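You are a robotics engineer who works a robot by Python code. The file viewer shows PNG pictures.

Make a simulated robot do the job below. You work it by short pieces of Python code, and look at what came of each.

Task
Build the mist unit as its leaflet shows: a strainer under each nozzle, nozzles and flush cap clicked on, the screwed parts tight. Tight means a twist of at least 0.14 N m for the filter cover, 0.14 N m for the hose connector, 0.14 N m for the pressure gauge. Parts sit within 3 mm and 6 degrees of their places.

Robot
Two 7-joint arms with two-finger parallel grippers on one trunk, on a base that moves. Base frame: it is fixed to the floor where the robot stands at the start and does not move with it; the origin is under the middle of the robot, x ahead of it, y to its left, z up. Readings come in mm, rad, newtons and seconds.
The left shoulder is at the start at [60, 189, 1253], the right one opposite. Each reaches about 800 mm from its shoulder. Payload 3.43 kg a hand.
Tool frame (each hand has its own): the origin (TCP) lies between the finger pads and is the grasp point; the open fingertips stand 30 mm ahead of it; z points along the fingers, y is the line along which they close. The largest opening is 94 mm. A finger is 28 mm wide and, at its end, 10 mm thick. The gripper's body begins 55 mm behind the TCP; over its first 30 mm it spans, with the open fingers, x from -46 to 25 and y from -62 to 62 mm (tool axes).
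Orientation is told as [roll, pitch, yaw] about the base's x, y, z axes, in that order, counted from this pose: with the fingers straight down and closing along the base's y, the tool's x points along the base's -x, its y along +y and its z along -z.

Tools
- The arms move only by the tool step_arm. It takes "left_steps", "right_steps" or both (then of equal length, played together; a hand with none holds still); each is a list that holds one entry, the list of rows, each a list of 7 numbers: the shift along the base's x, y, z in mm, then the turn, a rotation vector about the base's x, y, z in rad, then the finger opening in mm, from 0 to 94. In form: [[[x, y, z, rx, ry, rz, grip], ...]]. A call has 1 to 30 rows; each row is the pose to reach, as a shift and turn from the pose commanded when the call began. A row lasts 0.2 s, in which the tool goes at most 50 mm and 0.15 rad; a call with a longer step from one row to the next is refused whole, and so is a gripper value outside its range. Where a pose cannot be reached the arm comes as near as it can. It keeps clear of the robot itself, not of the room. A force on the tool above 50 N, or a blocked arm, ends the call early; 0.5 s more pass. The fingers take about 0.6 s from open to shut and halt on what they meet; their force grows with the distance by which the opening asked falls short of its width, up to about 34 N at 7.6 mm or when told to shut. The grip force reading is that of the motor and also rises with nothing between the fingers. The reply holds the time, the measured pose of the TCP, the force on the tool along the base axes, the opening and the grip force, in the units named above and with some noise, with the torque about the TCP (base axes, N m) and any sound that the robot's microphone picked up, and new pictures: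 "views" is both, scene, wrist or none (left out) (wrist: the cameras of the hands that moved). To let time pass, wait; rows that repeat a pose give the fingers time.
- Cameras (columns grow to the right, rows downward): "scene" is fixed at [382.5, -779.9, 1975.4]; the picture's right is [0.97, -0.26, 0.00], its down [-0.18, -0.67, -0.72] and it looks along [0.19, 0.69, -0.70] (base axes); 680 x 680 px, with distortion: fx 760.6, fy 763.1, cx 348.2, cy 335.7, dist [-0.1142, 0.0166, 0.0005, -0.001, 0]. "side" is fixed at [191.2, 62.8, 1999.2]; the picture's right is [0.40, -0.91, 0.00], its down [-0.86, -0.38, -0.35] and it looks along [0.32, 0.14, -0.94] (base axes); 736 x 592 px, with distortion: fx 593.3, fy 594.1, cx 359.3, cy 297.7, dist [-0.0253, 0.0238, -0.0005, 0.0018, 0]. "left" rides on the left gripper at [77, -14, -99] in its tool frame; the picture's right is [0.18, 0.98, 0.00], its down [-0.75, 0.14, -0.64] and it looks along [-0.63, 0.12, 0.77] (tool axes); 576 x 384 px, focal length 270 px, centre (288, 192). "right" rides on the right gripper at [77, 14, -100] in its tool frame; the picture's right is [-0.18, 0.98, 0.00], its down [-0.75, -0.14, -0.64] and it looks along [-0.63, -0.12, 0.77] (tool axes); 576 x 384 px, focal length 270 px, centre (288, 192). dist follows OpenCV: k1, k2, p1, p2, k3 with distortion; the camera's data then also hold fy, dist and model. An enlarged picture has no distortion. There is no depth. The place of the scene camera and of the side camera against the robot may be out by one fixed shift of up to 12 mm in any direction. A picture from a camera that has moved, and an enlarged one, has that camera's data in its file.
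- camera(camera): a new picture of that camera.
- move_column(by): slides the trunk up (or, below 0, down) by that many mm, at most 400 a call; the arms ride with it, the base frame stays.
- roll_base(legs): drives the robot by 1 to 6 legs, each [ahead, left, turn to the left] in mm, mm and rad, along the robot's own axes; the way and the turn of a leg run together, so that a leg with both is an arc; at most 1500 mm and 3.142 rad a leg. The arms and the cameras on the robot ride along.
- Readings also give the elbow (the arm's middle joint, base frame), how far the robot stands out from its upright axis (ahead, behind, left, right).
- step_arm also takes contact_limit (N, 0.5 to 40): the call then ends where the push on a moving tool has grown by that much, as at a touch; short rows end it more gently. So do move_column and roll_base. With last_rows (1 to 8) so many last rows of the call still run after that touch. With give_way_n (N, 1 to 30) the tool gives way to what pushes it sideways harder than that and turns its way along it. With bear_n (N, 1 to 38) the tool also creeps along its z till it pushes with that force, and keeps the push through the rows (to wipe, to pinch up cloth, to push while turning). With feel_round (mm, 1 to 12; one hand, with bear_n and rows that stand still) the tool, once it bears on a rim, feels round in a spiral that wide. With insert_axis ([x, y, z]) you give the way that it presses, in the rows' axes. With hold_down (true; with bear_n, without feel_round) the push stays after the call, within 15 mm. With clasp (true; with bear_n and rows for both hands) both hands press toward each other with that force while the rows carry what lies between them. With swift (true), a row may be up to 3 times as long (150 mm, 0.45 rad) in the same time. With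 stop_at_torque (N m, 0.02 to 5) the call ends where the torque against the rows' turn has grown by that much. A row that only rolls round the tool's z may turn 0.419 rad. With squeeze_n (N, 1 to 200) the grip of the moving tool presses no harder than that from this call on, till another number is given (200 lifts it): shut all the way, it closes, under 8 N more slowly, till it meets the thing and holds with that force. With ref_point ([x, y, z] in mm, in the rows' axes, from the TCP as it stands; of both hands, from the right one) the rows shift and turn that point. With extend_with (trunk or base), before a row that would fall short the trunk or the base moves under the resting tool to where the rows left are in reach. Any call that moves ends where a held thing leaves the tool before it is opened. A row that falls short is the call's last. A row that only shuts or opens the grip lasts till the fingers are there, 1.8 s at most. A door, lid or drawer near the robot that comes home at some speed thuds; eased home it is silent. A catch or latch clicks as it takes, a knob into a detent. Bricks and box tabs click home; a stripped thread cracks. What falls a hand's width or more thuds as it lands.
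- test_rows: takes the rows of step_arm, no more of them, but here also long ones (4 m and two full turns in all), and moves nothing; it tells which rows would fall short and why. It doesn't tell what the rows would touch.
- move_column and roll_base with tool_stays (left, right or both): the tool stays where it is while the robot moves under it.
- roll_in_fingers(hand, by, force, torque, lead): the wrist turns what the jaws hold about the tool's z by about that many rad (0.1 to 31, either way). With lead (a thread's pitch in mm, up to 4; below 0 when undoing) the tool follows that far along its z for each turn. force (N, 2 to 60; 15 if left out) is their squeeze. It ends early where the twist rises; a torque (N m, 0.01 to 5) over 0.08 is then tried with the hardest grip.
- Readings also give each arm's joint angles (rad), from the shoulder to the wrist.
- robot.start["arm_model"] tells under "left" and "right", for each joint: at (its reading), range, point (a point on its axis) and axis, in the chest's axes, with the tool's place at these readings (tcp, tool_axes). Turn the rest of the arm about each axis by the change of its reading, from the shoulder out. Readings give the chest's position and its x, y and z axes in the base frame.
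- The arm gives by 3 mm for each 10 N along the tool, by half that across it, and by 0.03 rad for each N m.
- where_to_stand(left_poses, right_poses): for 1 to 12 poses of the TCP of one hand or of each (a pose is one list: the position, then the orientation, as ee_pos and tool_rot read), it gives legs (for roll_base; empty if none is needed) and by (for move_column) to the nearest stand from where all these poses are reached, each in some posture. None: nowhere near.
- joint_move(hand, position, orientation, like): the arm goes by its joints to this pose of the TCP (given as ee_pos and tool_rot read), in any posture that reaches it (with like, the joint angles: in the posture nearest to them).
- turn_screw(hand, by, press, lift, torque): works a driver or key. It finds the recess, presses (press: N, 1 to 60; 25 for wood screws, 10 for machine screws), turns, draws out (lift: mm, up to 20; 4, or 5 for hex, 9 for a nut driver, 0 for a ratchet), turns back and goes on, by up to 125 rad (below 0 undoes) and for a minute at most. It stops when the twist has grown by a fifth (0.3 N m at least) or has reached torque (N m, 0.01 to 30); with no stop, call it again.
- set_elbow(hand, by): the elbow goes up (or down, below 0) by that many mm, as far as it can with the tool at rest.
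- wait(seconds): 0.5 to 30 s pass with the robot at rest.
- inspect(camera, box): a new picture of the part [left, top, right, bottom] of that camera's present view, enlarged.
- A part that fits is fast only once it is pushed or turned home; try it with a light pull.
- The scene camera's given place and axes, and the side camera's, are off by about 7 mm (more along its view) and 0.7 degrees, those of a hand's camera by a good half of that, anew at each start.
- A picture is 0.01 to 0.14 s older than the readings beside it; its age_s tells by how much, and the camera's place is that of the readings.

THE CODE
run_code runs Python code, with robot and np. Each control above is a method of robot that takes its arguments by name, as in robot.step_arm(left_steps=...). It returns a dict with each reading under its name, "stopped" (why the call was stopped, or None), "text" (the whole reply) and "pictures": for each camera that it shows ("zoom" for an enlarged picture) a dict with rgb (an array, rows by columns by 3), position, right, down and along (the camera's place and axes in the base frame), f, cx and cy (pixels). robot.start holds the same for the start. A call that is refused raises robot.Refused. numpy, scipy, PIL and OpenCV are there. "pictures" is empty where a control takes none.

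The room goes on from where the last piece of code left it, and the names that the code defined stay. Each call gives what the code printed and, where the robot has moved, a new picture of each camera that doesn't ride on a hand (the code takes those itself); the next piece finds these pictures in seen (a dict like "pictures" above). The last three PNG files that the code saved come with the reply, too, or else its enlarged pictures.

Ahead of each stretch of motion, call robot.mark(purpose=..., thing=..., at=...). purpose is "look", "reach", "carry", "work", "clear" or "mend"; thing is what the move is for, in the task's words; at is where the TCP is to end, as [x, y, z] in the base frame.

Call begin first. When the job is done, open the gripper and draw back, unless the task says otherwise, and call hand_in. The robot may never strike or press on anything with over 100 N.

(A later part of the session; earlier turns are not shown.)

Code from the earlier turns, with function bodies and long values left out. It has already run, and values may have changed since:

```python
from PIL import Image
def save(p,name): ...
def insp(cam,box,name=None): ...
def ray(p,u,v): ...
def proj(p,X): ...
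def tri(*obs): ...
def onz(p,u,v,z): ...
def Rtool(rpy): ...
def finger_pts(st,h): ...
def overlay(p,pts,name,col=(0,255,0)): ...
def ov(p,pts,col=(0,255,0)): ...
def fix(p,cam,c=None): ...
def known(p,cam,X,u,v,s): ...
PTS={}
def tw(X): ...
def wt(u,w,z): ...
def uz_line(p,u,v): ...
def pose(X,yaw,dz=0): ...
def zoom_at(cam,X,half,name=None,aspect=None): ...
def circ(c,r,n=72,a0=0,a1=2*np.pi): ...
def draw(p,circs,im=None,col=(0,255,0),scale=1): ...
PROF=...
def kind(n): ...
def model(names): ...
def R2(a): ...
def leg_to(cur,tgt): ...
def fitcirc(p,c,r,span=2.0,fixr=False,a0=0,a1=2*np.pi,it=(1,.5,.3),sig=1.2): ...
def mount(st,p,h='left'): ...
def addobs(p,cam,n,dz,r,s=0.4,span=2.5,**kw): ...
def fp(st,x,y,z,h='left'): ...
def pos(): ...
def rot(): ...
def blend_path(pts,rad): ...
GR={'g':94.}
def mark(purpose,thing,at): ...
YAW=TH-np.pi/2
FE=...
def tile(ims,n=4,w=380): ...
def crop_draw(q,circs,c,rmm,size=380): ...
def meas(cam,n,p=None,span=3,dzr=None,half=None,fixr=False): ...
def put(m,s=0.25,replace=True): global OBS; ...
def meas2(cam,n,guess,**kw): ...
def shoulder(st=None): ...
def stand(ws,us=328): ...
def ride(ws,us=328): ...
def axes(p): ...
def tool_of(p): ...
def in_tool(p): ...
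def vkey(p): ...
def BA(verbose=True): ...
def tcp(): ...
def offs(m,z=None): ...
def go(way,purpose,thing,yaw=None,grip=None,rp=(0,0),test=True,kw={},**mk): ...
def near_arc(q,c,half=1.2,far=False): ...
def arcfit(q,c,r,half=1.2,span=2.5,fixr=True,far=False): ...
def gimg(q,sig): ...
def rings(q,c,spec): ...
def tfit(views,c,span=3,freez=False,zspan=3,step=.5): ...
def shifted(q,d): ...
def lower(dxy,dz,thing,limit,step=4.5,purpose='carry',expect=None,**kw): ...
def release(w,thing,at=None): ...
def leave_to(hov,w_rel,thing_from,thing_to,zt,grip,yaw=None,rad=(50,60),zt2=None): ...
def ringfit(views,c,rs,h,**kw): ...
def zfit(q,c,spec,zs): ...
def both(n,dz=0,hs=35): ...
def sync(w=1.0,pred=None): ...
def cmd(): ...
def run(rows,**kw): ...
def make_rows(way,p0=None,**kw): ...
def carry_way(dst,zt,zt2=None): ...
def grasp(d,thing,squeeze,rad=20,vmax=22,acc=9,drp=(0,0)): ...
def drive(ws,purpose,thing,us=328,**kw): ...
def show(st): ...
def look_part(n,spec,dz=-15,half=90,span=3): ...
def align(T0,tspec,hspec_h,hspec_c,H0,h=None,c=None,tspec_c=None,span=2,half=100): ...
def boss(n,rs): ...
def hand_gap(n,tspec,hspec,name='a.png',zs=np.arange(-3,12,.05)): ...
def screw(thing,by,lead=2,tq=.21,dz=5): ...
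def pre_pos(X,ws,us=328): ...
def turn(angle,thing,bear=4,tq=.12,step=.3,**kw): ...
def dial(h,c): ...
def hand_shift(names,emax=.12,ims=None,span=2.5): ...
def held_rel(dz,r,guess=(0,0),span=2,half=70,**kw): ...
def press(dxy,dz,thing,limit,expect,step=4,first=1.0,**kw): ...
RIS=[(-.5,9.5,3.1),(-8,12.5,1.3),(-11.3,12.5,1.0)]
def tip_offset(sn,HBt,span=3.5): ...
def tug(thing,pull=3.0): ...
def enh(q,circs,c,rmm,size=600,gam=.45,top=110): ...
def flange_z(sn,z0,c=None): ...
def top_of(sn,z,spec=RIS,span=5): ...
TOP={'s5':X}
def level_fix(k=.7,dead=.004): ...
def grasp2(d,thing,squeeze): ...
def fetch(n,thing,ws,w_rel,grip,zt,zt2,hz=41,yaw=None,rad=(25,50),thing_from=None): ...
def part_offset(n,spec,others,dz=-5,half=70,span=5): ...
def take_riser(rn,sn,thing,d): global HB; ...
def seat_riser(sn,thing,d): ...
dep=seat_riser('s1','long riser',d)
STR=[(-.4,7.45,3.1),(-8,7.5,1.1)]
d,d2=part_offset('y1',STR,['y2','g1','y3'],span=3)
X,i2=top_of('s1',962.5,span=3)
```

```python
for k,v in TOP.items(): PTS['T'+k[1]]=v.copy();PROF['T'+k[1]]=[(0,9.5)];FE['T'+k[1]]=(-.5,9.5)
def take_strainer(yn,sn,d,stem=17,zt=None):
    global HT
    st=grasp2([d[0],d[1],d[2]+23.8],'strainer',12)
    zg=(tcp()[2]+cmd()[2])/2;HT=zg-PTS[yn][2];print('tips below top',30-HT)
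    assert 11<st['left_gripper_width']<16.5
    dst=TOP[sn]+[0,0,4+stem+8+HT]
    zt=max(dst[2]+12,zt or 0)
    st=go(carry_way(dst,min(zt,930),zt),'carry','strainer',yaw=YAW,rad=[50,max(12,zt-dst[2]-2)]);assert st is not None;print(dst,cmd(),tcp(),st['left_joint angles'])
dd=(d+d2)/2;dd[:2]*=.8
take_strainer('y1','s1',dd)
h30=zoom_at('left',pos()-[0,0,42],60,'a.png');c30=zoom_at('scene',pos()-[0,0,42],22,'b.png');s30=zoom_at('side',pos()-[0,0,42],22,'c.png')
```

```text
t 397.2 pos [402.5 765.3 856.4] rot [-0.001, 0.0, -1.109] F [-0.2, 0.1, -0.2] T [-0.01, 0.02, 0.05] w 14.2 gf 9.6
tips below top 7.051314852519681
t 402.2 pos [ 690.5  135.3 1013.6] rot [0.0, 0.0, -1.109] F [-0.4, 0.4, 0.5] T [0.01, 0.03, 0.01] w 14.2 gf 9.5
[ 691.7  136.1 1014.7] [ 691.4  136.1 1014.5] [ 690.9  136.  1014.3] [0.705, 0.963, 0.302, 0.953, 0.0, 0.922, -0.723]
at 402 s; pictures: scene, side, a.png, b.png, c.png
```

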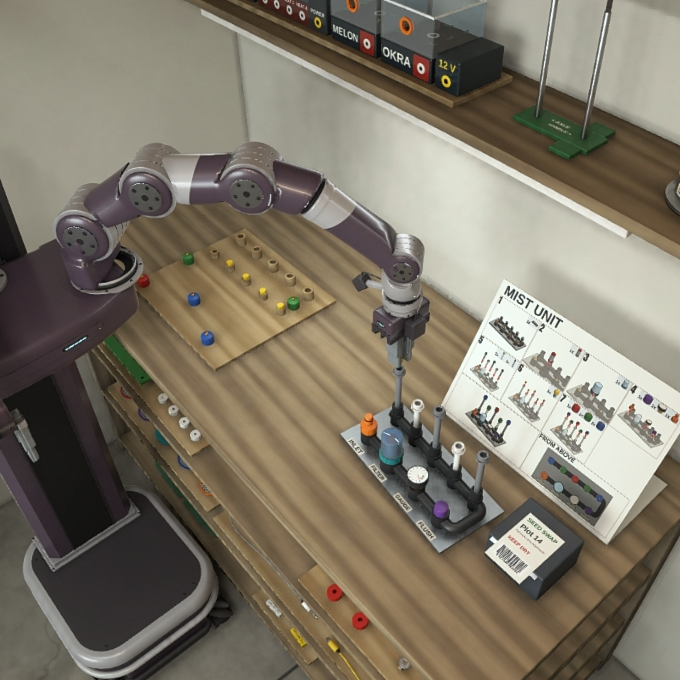

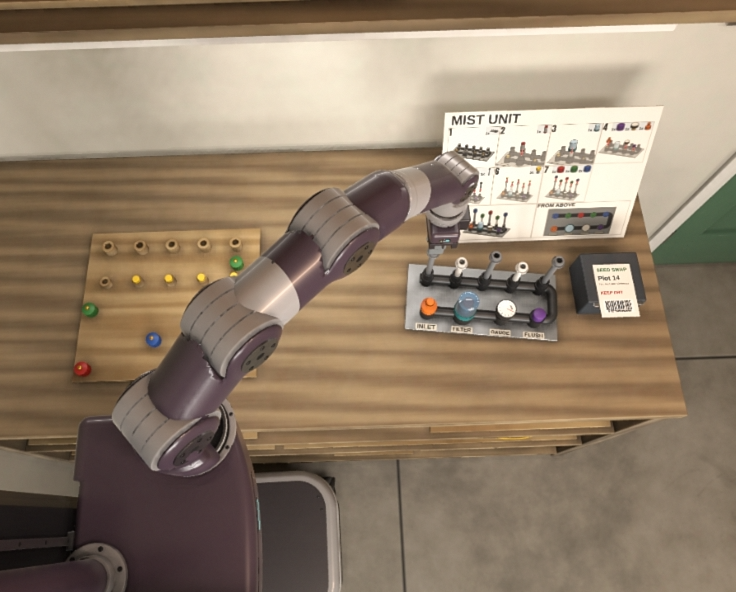

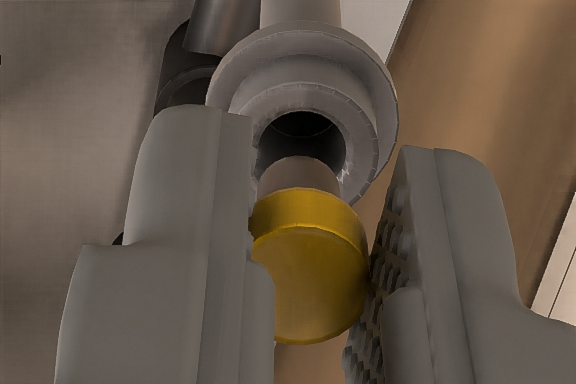

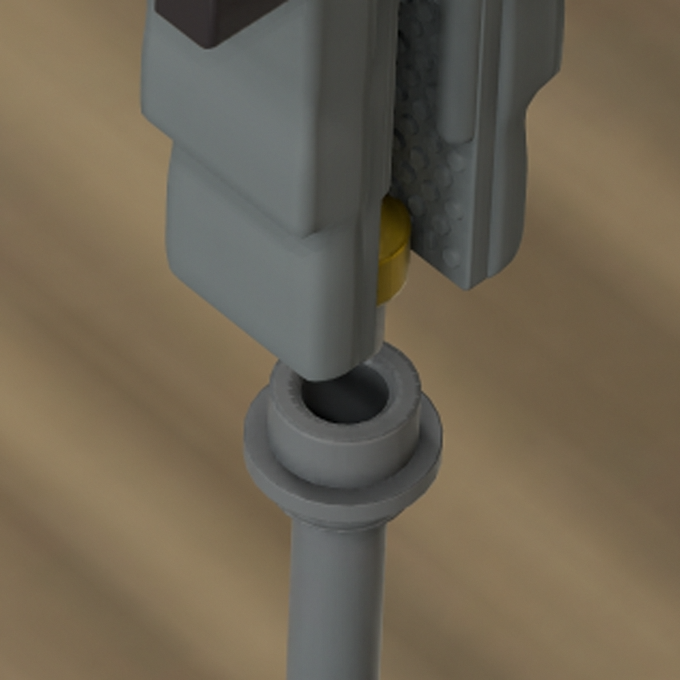

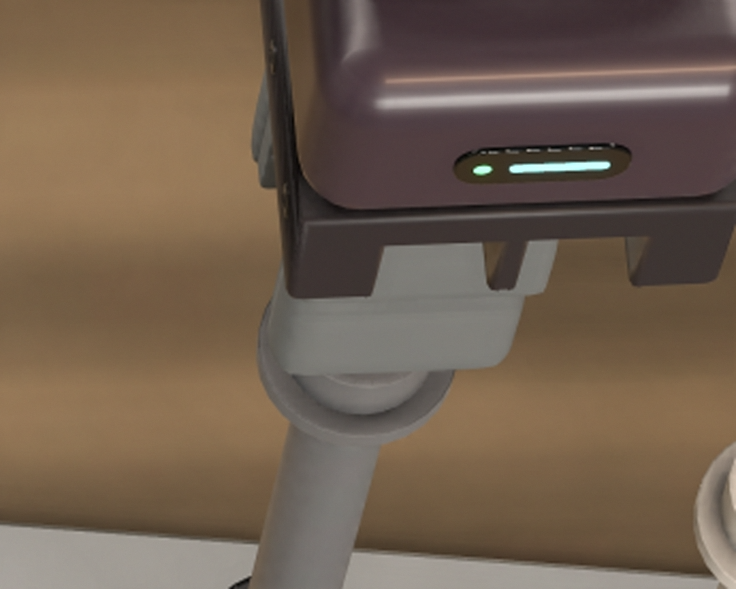

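```python
RISN=[(-.5,9.5,1.7),(-8,12.5,1.5),(-11.3,12.5,1.1)]
def over_riser(sn,hspec,Htop,tspec=RISN,half=60,extra=None,span=2.5):
    "held part (rings relative to its top, which is Htop below the TCP) against the riser's head, in the hand camera"
    T0=TOP[sn];h=zoom_at('left',(T0+pos()-[0,0,Htop])/2-[0,0,3],half);P,R=tool_of(h)
    zt=(tcp()[2]*2+cmd()[2])/3;q=shifted(fix(h,'left'),[0,0,P[2]-zt]);P=np.r_[P[:2],zt]
    cn,i1=tfit([(q,tspec)],T0,span=3);X,i2=tfit([(q,hspec)],P-[0,0,Htop],span=span)
    if extra: print('   stem end',zfit(q,X,[(0,extra,1.0)],np.arange(-27,-14,.1)))
    print('riser shift',(cn-T0)[:2],'held rel',X-P,'to go',(cn-X))
    Image.fromarray(tile(i1+i2,n=2,w=420)).save('a.png');return cn-X
d=over_riser('s1',[(-.4,7.45,2.2),(-7.7,7.5,1.0)],HT,extra=5)
```

```text
stem end -23.099999999999945
riser shift [-0.2  0.3] held rel [ -2.3   2.1 -22.9] to go [  2.6  -2.4 -28.7]
at 402 s; pictures: a.png
```

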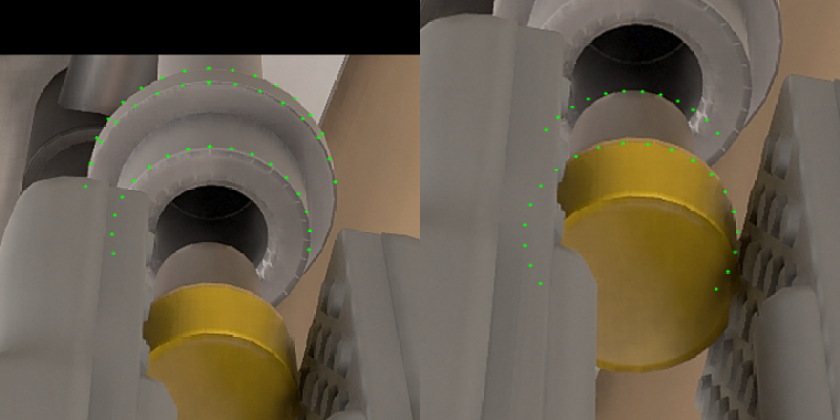

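```python
SH=[(-.4,7.4,1.0),(-.4,7.4,-.9),(-7.7,7.5,1.0)]
d=over_riser('s1',SH,HT,extra=5,tspec=[(-.5,9.5,1.2),(-8,12.5,1.3),(-11.3,12.5,1.1)])
```

```text
stem end -20.299999999999905
riser shift [-0.2  0.3] held rel [  0.5  -0.9 -22.9] to go [ -0.2   0.6 -28.7]
at 402 s; pictures: a.png
```

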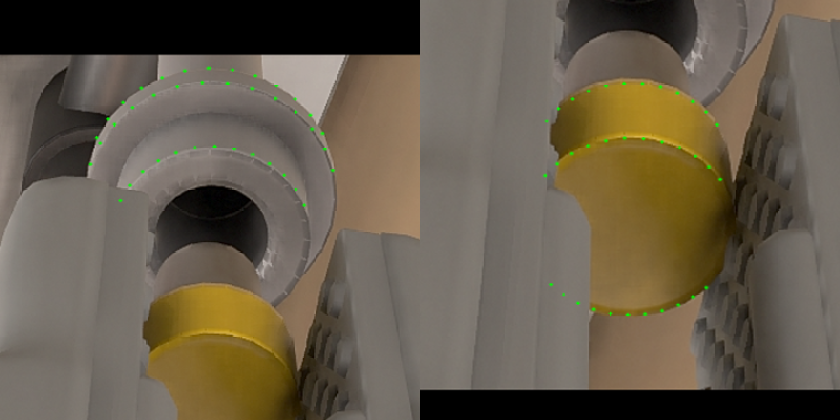

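```python
def seat_strainer(sn,d):
    travel=d[2]+8
    st=lower(d[:2],travel-4,'strainer',3,step=4.2,expect=travel)
    gap=tcp()[2]-HT-8-TOP[sn][2];print('head above riser',gap);return gap
gap=seat_strainer('s1',d)
h31=zoom_at('left',pos()-[0,0,32],60,'a.png');c31=zoom_at('scene',pos()-[0,0,32],22,'b.png')
```

```text
t 404.1 pos [692.3 135.4 993.1] rot [0.0, 0.002, -1.109] F [0.5, -0.7, 2.7] T [-0.02, -0.02, 0.0] w 14.2 gf 9.8
   | stopped in row 6 (left hand): the force on the tool changed by as much as was asked; the commanded pose now lies on the row's line, as far along as the tool got
   moved [  1.8   0.1 -20.5]
head above riser -1.3948246514121365
at 404 s; pictures: scene, side, a.png, b.png
```

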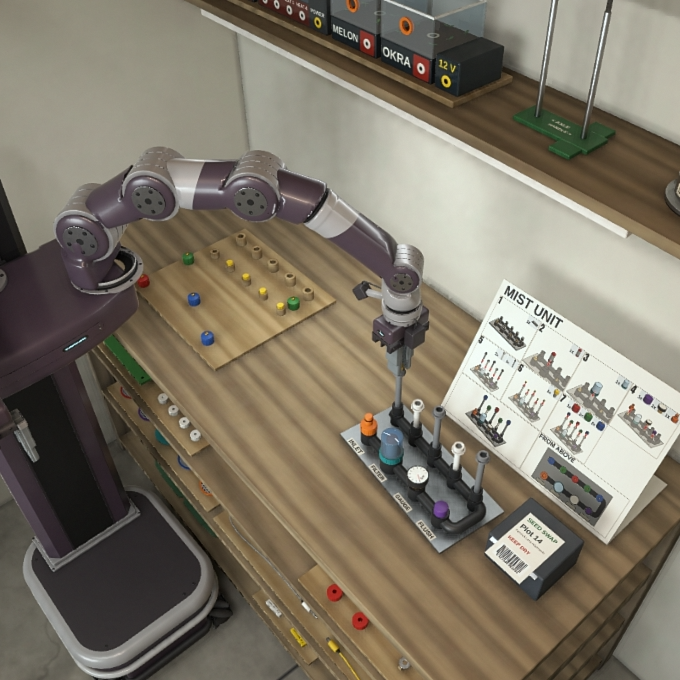

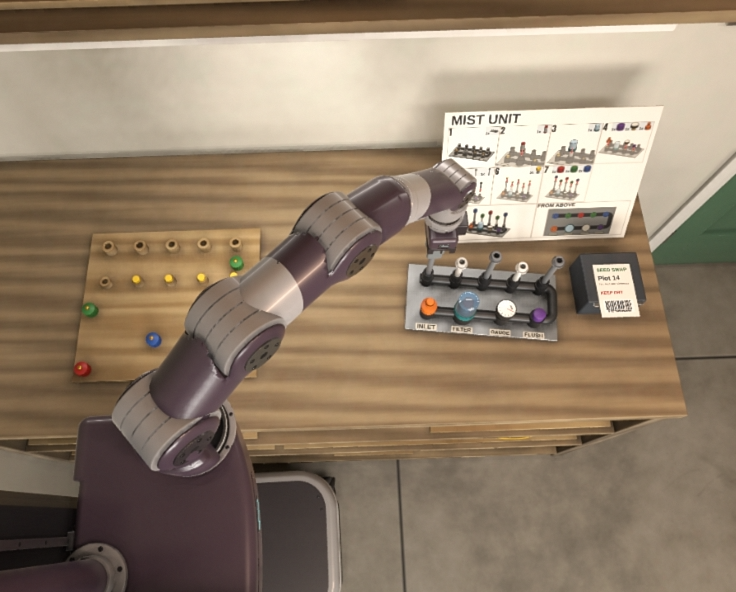

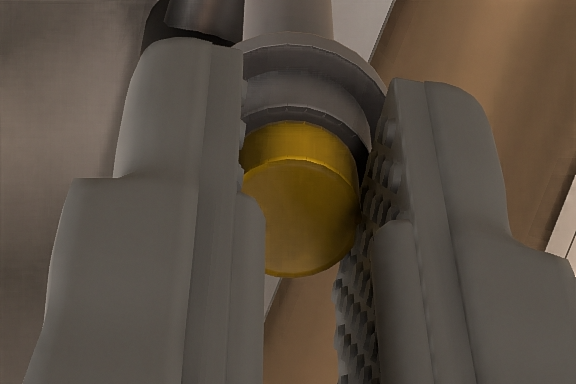

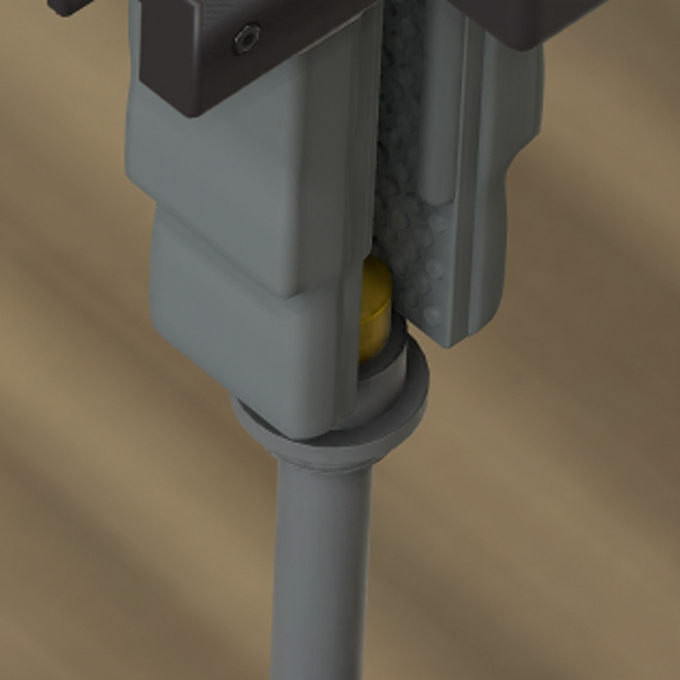

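```python
fetch('y2','strainer',None,32,32,1025,950,hz=40,rad=(20,75))
d,d2=part_offset('y2',STR,['y3','b1'],span=3)
YT=[(-.4,7.45,3.1),(-8.5,9.5,1.2),(-16,12.5,1.2)]
X,i2=top_of('s1',970.7,spec=YT,span=2);Image.fromarray(tile(i2,n=2)).save('b.png')
```

```text
t 409.3 pos [433.9 701.4 875. ] rot [-0.001, 0.002, -1.109] F [-1.0, 0.3, -0.8] T [0.01, 0.02, -0.01] w 32.1 gf 0.1
hover error [ 0.9 -1.   1.3] [2.094, 0.951, 0.585, 1.178, -0.003, 0.426, -2.108]
y2 hand camera offset [  0.3   0.8 -40.9] by map [ -0.9   1.  -41.3]
    y2 [ 1.6 -0.4] r 7.10 e 0.07
    y3 [1.4 0.3] r 7.20 e 0.08
    b1 [2.4 0.6] r 13.35 e 0.07
   by features [  0.5   0.2 -41.9]
s1 top [691.6 136.4 971. ] lean [-0.1  0.7]
at 409 s; pictures: scene, side, a.png, b.png
```

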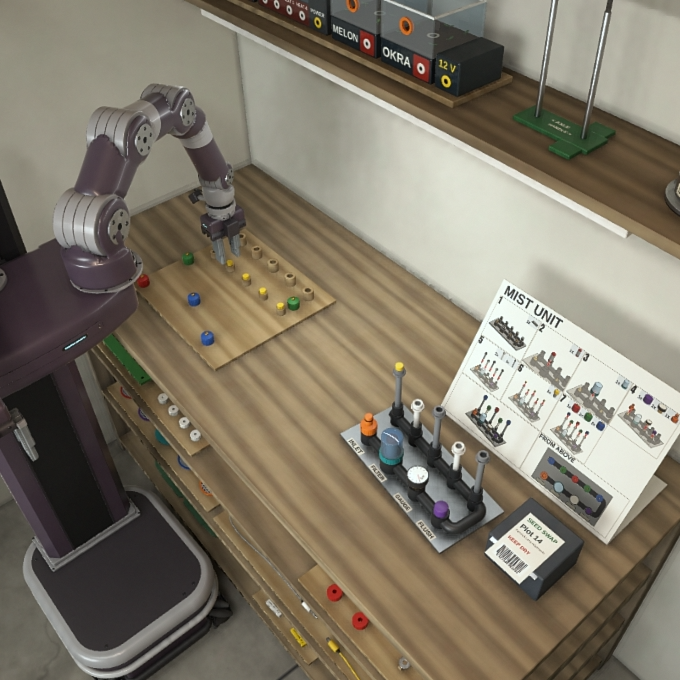

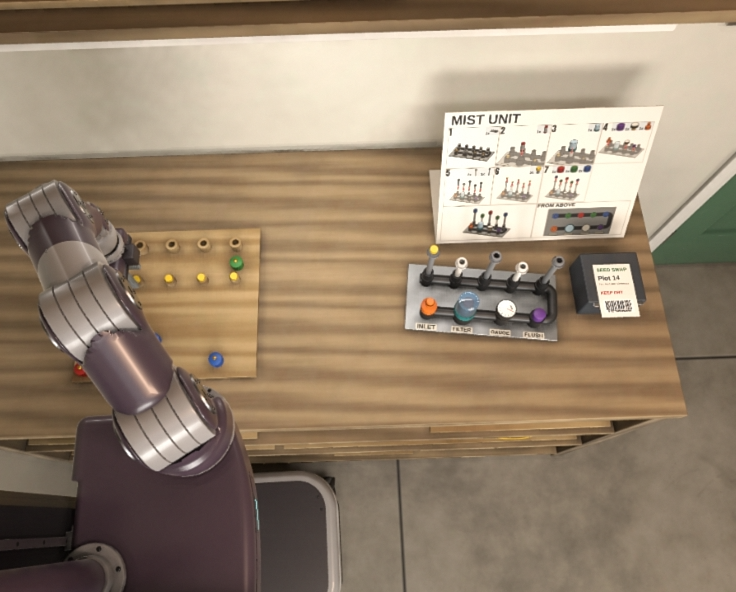

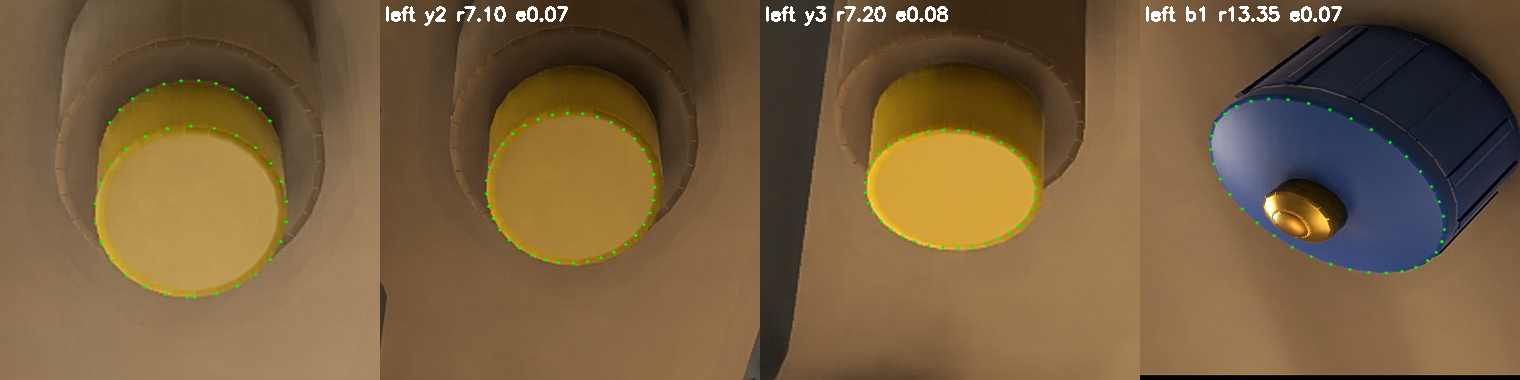

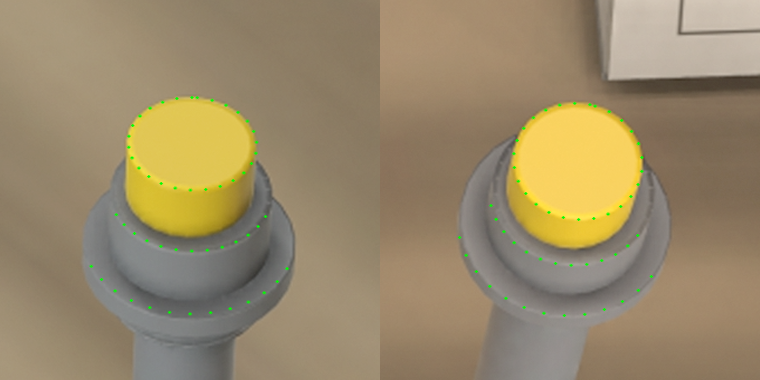

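```python
def carry_to(dst,thing,zt,ws=None,lift=95,r1=60,yaw=None):
    yaw=YAW if yaw is None else yaw
    r2=max(10,min(45,zt-dst[2]-6))
    if ws is None:
        p0=cmd();pre=wt(tw(dst)[0],-120,zt)
        way=[p0+[0,0,lift],pre,np.r_[dst[:2],zt],dst] if tw(dst)[1]<-200 else [p0+[0,0,lift],np.r_[dst[:2],zt],dst]
        st=go(way,'carry',thing,yaw=yaw,rad=[r1,80,r2] if len(way)==4 else [r1,r2],rspan=(.15,.9));assert st is not None
    else:
        dw=ws-shoulder()[1];mid=wt(min(680,max(620,tw(cmd())[0])),-50-dw,zt-10)
        st=go([cmd()+[0,0,lift],mid],'carry',thing,yaw=yaw,rad=[r1],rspan=(.15,.95));assert st is not None
        drive(ws,'carry',thing)
        st=go([np.r_[dst[:2],zt],dst],'carry',thing,yaw=yaw,rad=[r2]);assert st is not None
    print('hover error',tcp()-dst,st['left_joint angles'])
def take_strainer(yn,sn,d,ws=None,yaw=None):
    global HT
    st=grasp2([d[0]*.8,d[1]*.8,d[2]+24.0],'strainer',12)
    zg=(tcp()[2]+cmd()[2])/2;HT=zg-PTS[yn][2];print('tips below top',30-HT)
    assert 11<st['left_gripper_width']<16.5
    dst=TOP[sn]+[0,0,6+12.5+8+HT]
    carry_to(dst,'strainer',1036,ws,yaw=yaw)
    return over_riser(sn,SH,HT,extra=5,tspec=[(-.5,9.5,1.2),(-8,12.5,1.3),(-11.3,12.5,1.1)])
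d=take_strainer('y2','s2',(d+d2)/2,ws=105)
zoom_at('scene',pos()-[0,0,42],50,'b.png');
```

```text
t 411.9 pos [434.1 702.7 857.8] rot [-0.002, 0.002, -1.108] F [-0.6, 0.7, -0.2] T [0.01, 0.04, 0.01] w 14.1 gf 9.9
tips below top 6.2012586408307016
t 415.5 pos [ 581.6  355.4 1027.7] rot [-0.002, 0.002, -1.118] F [0.0, 0.0, 0.2] T [0.0, 0.01, -0.03] w 14.1 gf 10.1
t 417.3 pos [ 629.7  256.9 1029.2] rot [-0.001, 0.003, -1.116] F [0.5, 0.6, 1.3] T [0.02, 0.0, 0.0] w 14.1 gf 10.0
   shoulder [324.  107.5] heading err -0.003
t 419.3 pos [710.3  79.1 971.4] rot [-0.003, 0.003, -1.116] F [0.0, -0.2, -0.4] T [0.0, 0.02, -0.03] w 14.1 gf 10.6
hover error [-1.   0.4 -1.1] [0.761, 0.878, 0.433, 1.115, -0.002, 0.717, -0.785]
   stem end -26.39999999999999
riser shift [-1.3 -3.4] held rel [ -0.1  -0.1 -23.8] to go [ -0.3  -4.2 -25.7]
at 419 s; pictures: scene, side, a.png, b.png
```

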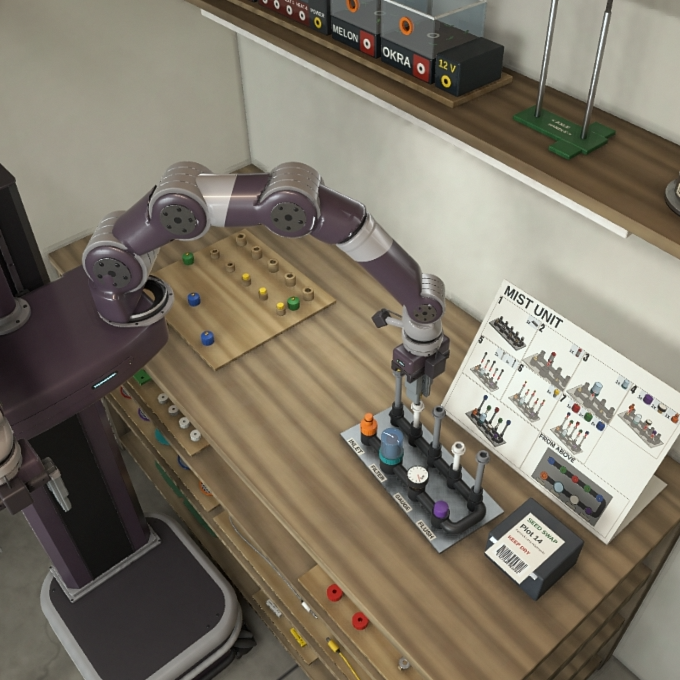

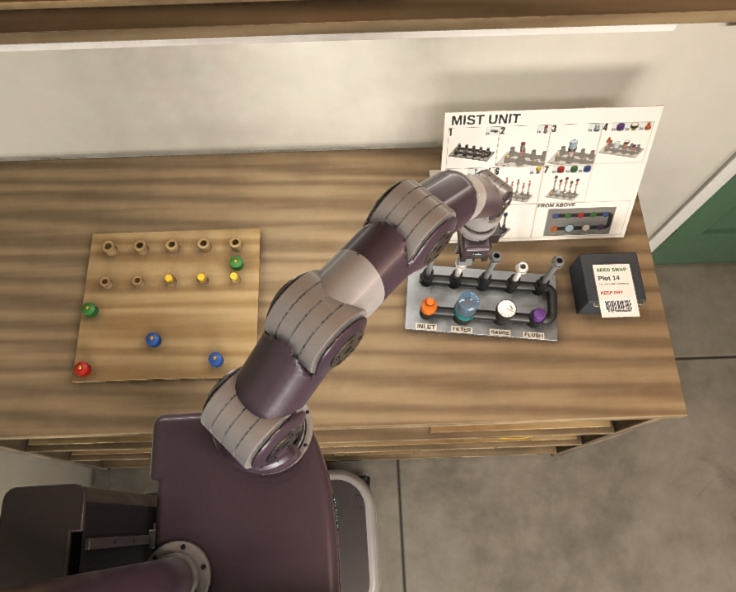

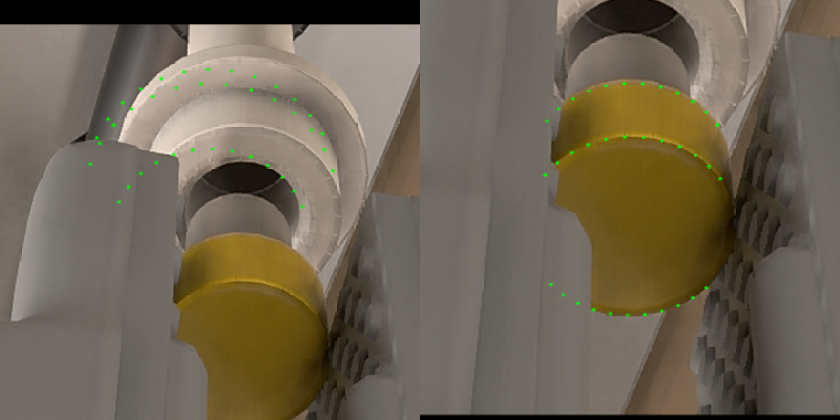

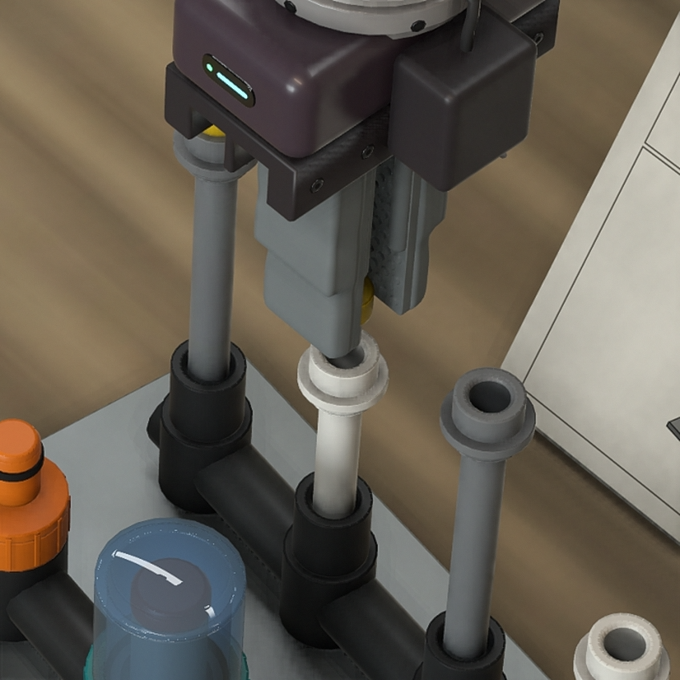

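```python
RT=[(-.5,9.5,1.0),(-8,12.5,1.2),(-11.3,12.5,1.1),(-1.4,5.5,.9)]
def over_riser(sn,hspec,Htop,tspec=RT,half=60,span=2.5,tspan=1.5):
    T0=TOP[sn];h=zoom_at('left',(T0+pos()-[0,0,Htop])/2-[0,0,6],half);P,R=tool_of(h)
    Pe=(tcp()*2+cmd())/3;q=shifted(fix(h,'left'),P-Pe);P=Pe
    cn,i1=tfit([(q,tspec)],T0,span=tspan);X,i2=tfit([(q,hspec)],P-[0,0,Htop],span=span)
    print('riser shift',(cn-T0)[:2],'held rel',X-P,'to go',(cn-X),'by map',T0-X)
    Image.fromarray(tile(i1+i2,n=2,w=420)).save('a.png');return cn-X
d=over_riser('s2',SH,HT)
```

```text
riser shift [-0.2 -0.3] held rel [ -0.1  -0.1 -23.8] to go [  0.7  -0.5 -25.7] by map [  0.9  -0.2 -25.7]
at 419 s; pictures: a.png
```

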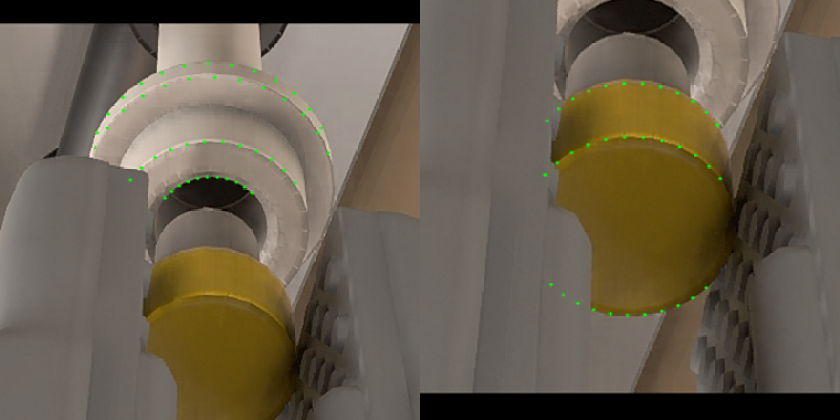

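```python
def take_strainer(yn,sn,d,ws=None,yaw=None):
    global HT
    st=grasp2([d[0]*.8,d[1]*.8,d[2]+24.0],'strainer',12)
    zg=(tcp()[2]+cmd()[2])/2;HT=zg-PTS[yn][2];print('tips below top',30-HT)
    assert 11<st['left_gripper_width']<16.5
    dst=TOP[sn]+[0,0,6+12.5+8+HT]
    carry_to(dst,'strainer',1036,ws,yaw=yaw)
    return over_riser(sn,SH,HT)
gap=seat_strainer('s2',d);assert gap<1.5
fetch('y3','strainer',None,32,32,1035,955,hz=40,rad=(28,75))
d,d2=part_offset('y3',STR,['y4','b2'],span=3)
X,i2=top_of('s2',930.8,spec=YT,span=2);Image.fromarray(tile(i2,n=2)).save('b.png')
```

```text
t 421.2 pos [712.5  77.1 954.6] rot [-0.003, 0.003, -1.116] F [-0.3, -0.1, 1.1] T [-0.02, 0.0, 0.01] w 14.1 gf 9.7
   | stopped in row 6 (left hand): the force on the tool changed by as much as was asked; the commanded pose now lies on the row's line, as far along as the tool got
   moved [  2.2  -2.  -16.8]
head above riser 0.07884530191938666
t 426.4 pos [466.  640.  875.7] rot [0.0, 0.002, -1.107] F [0.3, -0.4, 0.7] T [0.0, 0.0, 0.02] w 32.0 gf 0.1
hover error [1.  0.8 0.8] [2.166, 1.03, 0.524, 1.089, -0.003, 0.499, -2.18]
y3 hand camera offset [  0.3  -0.1 -40.5] by map [ -1.   -0.8 -40.8]
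    y3 [-0.2  1.3] r 7.11 e 0.08
    y4 [-0.5  1.8] r 7.25 e 0.11
    b2 [0.8 2.8] r 13.39 e 0.08
   by features [  0.1  -0.5 -40.5]
s2 top [712.   78.8 930.9] lean [ 0.4 -0.3]
at 426 s; pictures: scene, side, a.png, b.png
```

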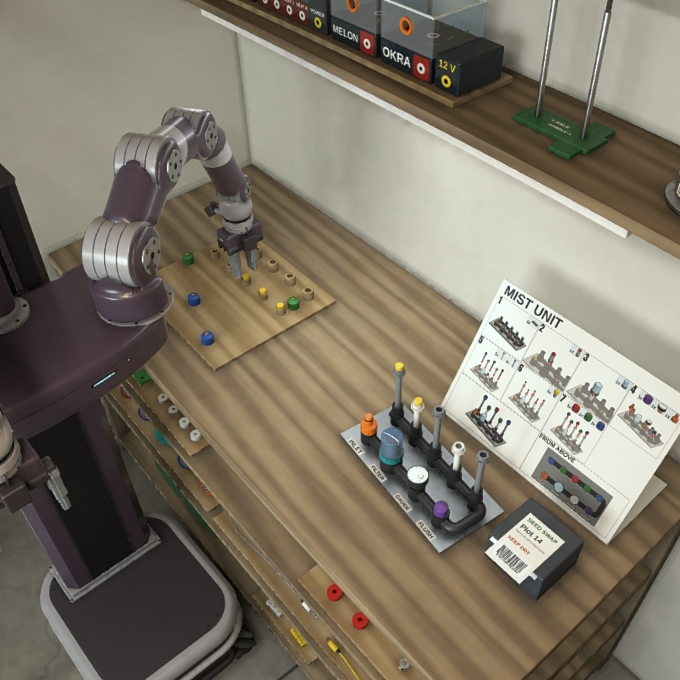

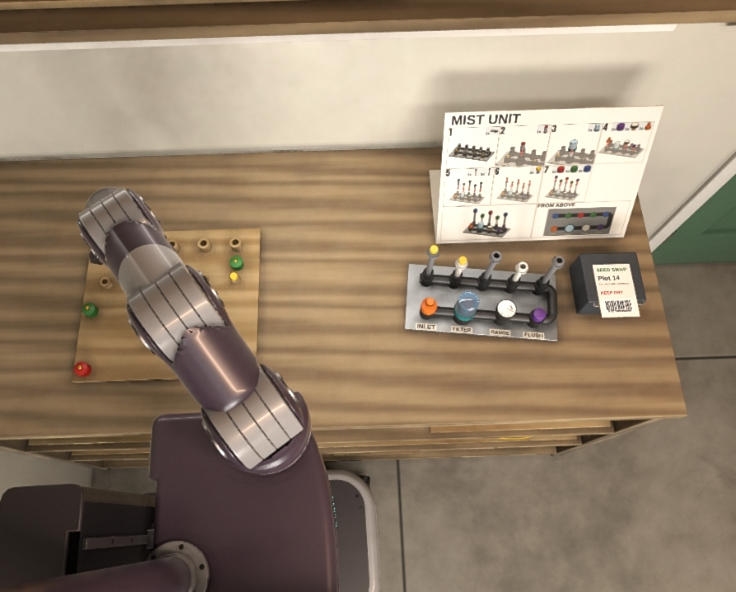

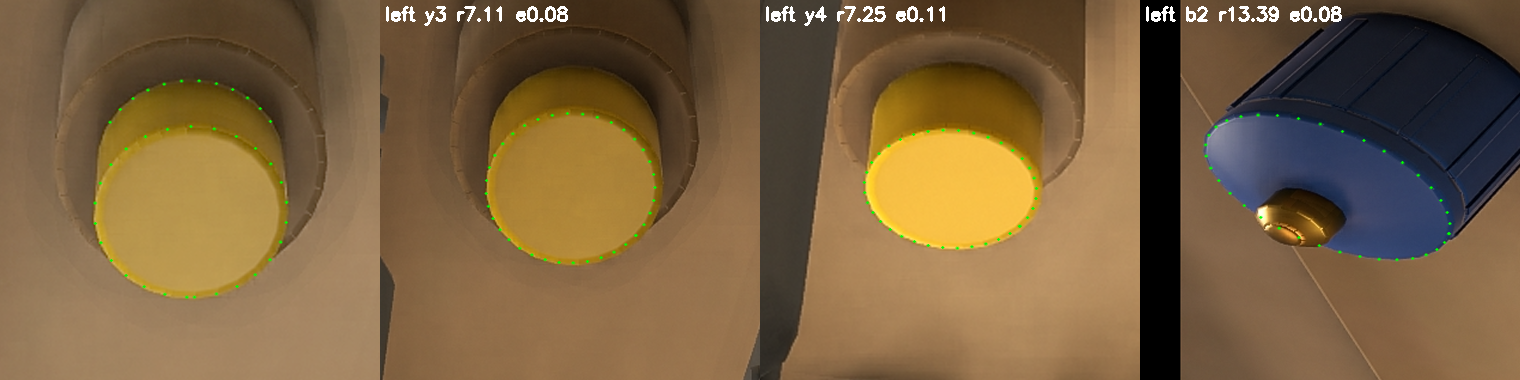

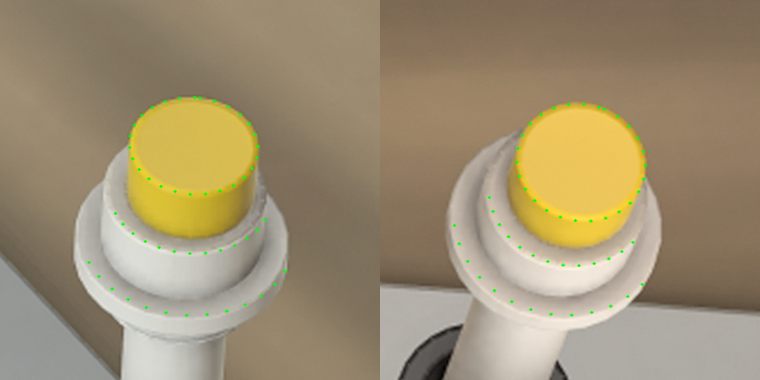

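```python
d=take_strainer('y3','s3',(d+d2)/2)
```

```text
t 429.1 pos [464.6 638.1 857.8] rot [-0.002, 0.001, -1.107] F [1.7, 0.0, -0.1] T [0.02, -0.07, 0.0] w 14.0 gf 9.9
tips below top 6.2177576869880795
t 433.3 pos [ 730.6   19.7 1012.9] rot [-0.002, 0.004, -1.107] F [0.8, -0.4, 0.2] T [0.03, 0.03, 0.02] w 14.0 gf 10.4
hover error [-0.4 -2.5 -0.4] [0.668, 0.969, 0.3, 0.953, 0.002, 0.922, -0.684]
riser shift [ 0.1 -0.3] held rel [  0.1  -0.1 -23.8] to go [  0.4   1.7 -26.2] by map [  0.2   2.  -26.2]
at 433 s; pictures: scene, side, a.png
```

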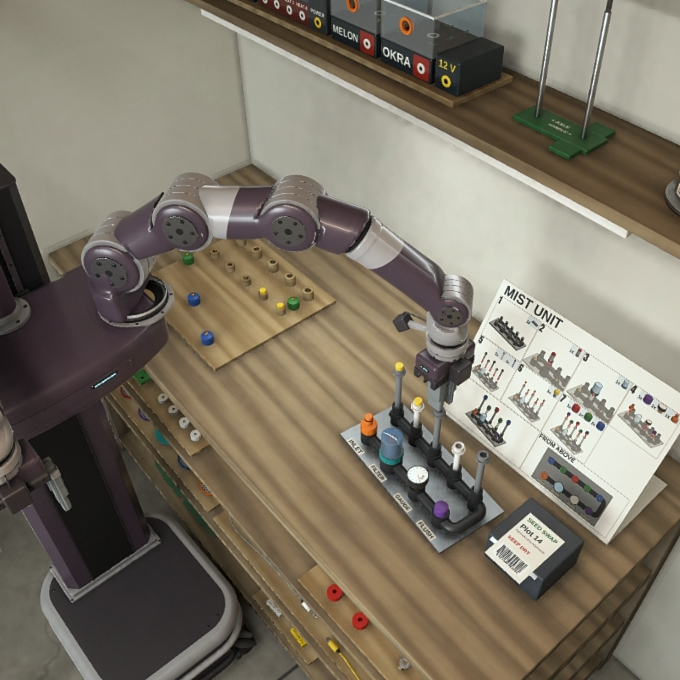

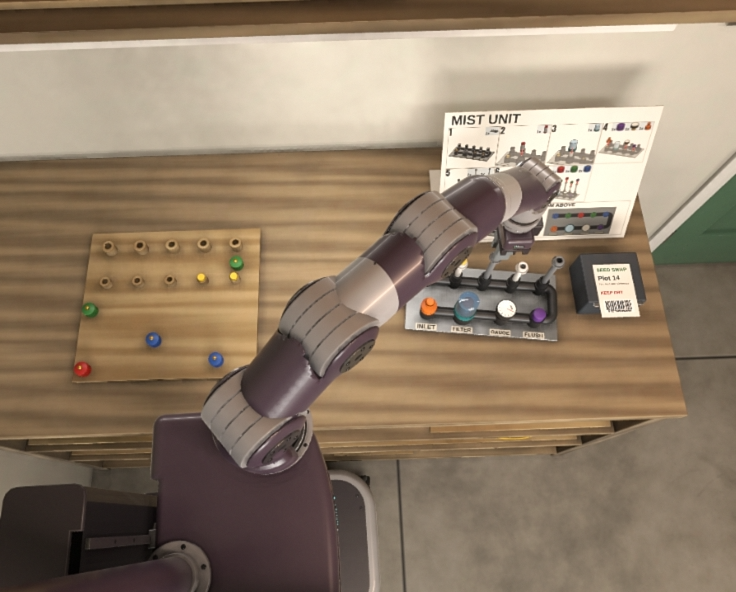

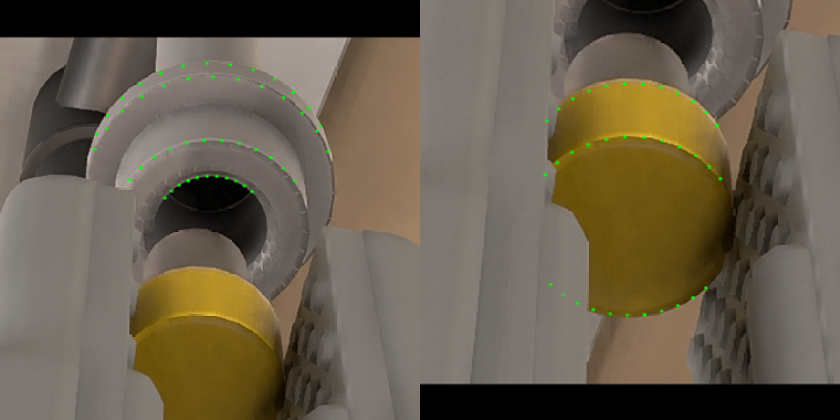

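```python
gap=seat_strainer('s3',d*[.5,.9,1]);assert gap<1.5
fetch('y4','strainer',None,32,32,1032,960,hz=40,rad=(18,75))
d,d2=part_offset('y4',STR,['y5','b2'],span=3)
X,i2=top_of('s3',970.8,spec=YT,span=2);Image.fromarray(tile(i2,n=2)).save('b.png')
```

```text
t 435.1 pos [730.8  21.7 995.4] rot [0.001, 0.002, -1.107] F [-0.1, 0.0, 0.4] T [0.03, -0.02, 0.0] w 14.0 gf 10.3
   | stopped in row 6 (left hand): the force on the tool changed by as much as was asked; the commanded pose now lies on the row's line, as far along as the tool got
   moved [  0.2   2.  -17.5]
head above riser -0.3445124243362443
t 439.6 pos [494.5 576.6 871.6] rot [-0.002, 0.001, -1.107] F [-1.0, 0.7, -0.7] T [-0.01, 0.03, 0.01] w 32.0 gf 0.1
hover error [ 0.   0.4 -1.6] [2.03, 0.929, 0.614, 1.218, -0.003, 0.38, -2.044]
y4 hand camera offset [ -0.1  -1.2 -38.9] by map [ -0.   -0.4 -38.4]
    y4 [ 0.1 -0.1] r 7.19 e 0.07
    y5 [ 0.2 -0.1] r 7.46 e 0.05
    b2 [2.3 2.7] r 13.14 e 0.24
   by features [ -0.3  -1.  -38.4]
s3 top [731.2  22.5 970.9] lean [-0.3 -0.1]
at 440 s; pictures: scene, side, a.png, b.png
```

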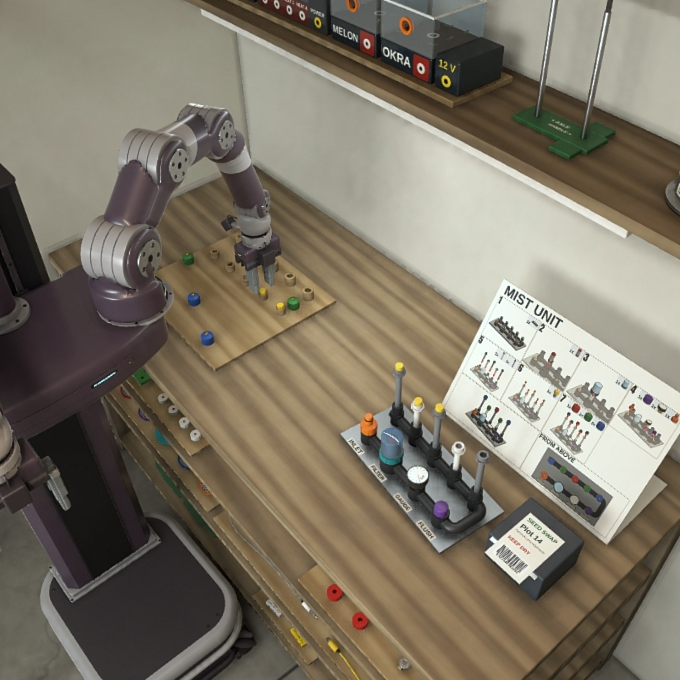

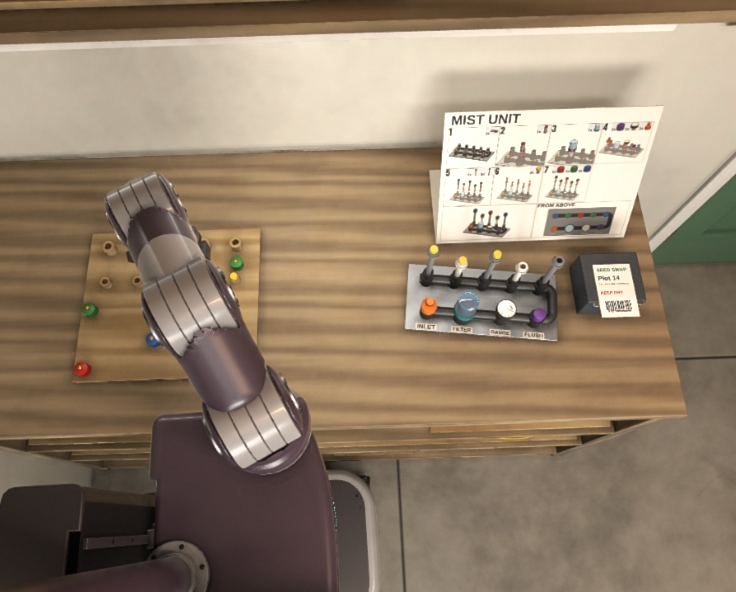

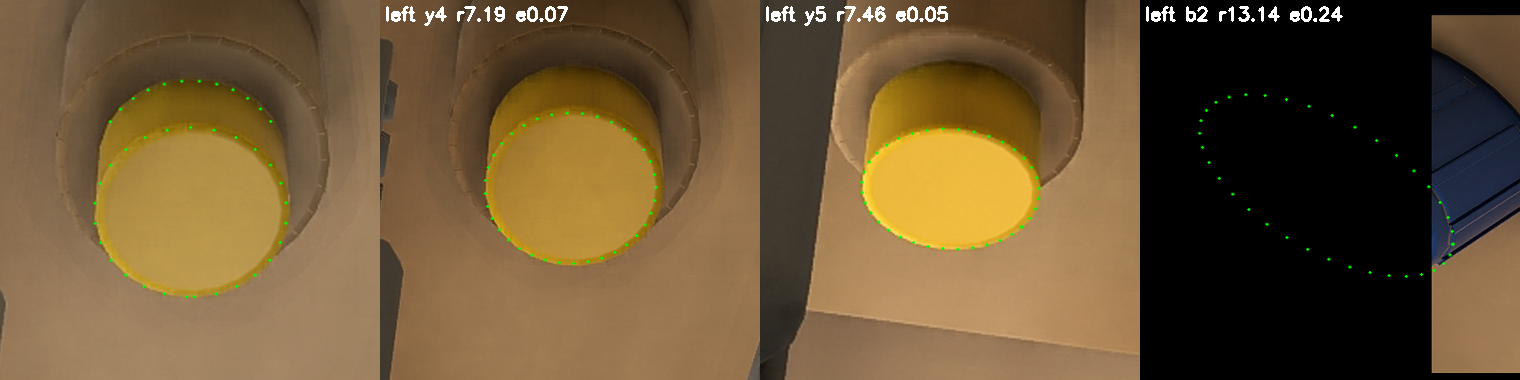

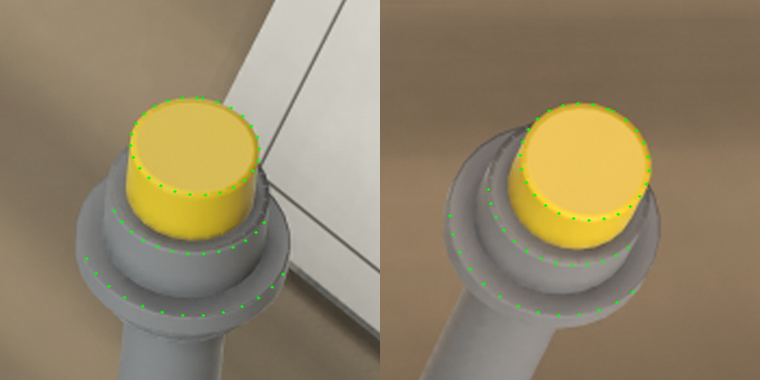

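```python
d=take_strainer('y4','s4',(d+d2)/2,ws=-8)
```

```text
t 442.0 pos [496.2 576.5 857.5] rot [-0.004, 0.002, -1.111] F [0.0, -0.1, -1.1] T [0.04, 0.0, 0.03] w 14.1 gf 9.6
tips below top 5.588233543918818
t 444.9 pos [ 580.7  362.4 1028.1] rot [0.0, 0.001, -1.11] F [-0.6, -0.1, 0.0] T [-0.02, 0.03, 0.0] w 14.0 gf 10.5
t 446.6 pos [ 633.6  261.6 1027.2] rot [0.0, 0.002, -1.105] F [-0.8, -0.6, -0.2] T [0.03, 0.02, 0.02] w 14.0 gf 9.6
   shoulder [329.8 -13.1] heading err -0.001
t 448.9 pos [751.2 -35.  975.6] rot [-0.002, 0.002, -1.105] F [0.1, -0.3, -0.9] T [-0.05, 0.0, 0.0] w 14.0 gf 10.0
hover error [-0.1 -0.4  1.7] [0.719, 0.838, 0.452, 1.161, -0.002, 0.691, -0.74]
riser shift [-0.  -0.7] held rel [ -0.2   0.2 -24.4] to go [  0.2  -0.6 -27.8] by map [  0.2   0.1 -27.8]
at 449 s; pictures: scene, side, a.png
```

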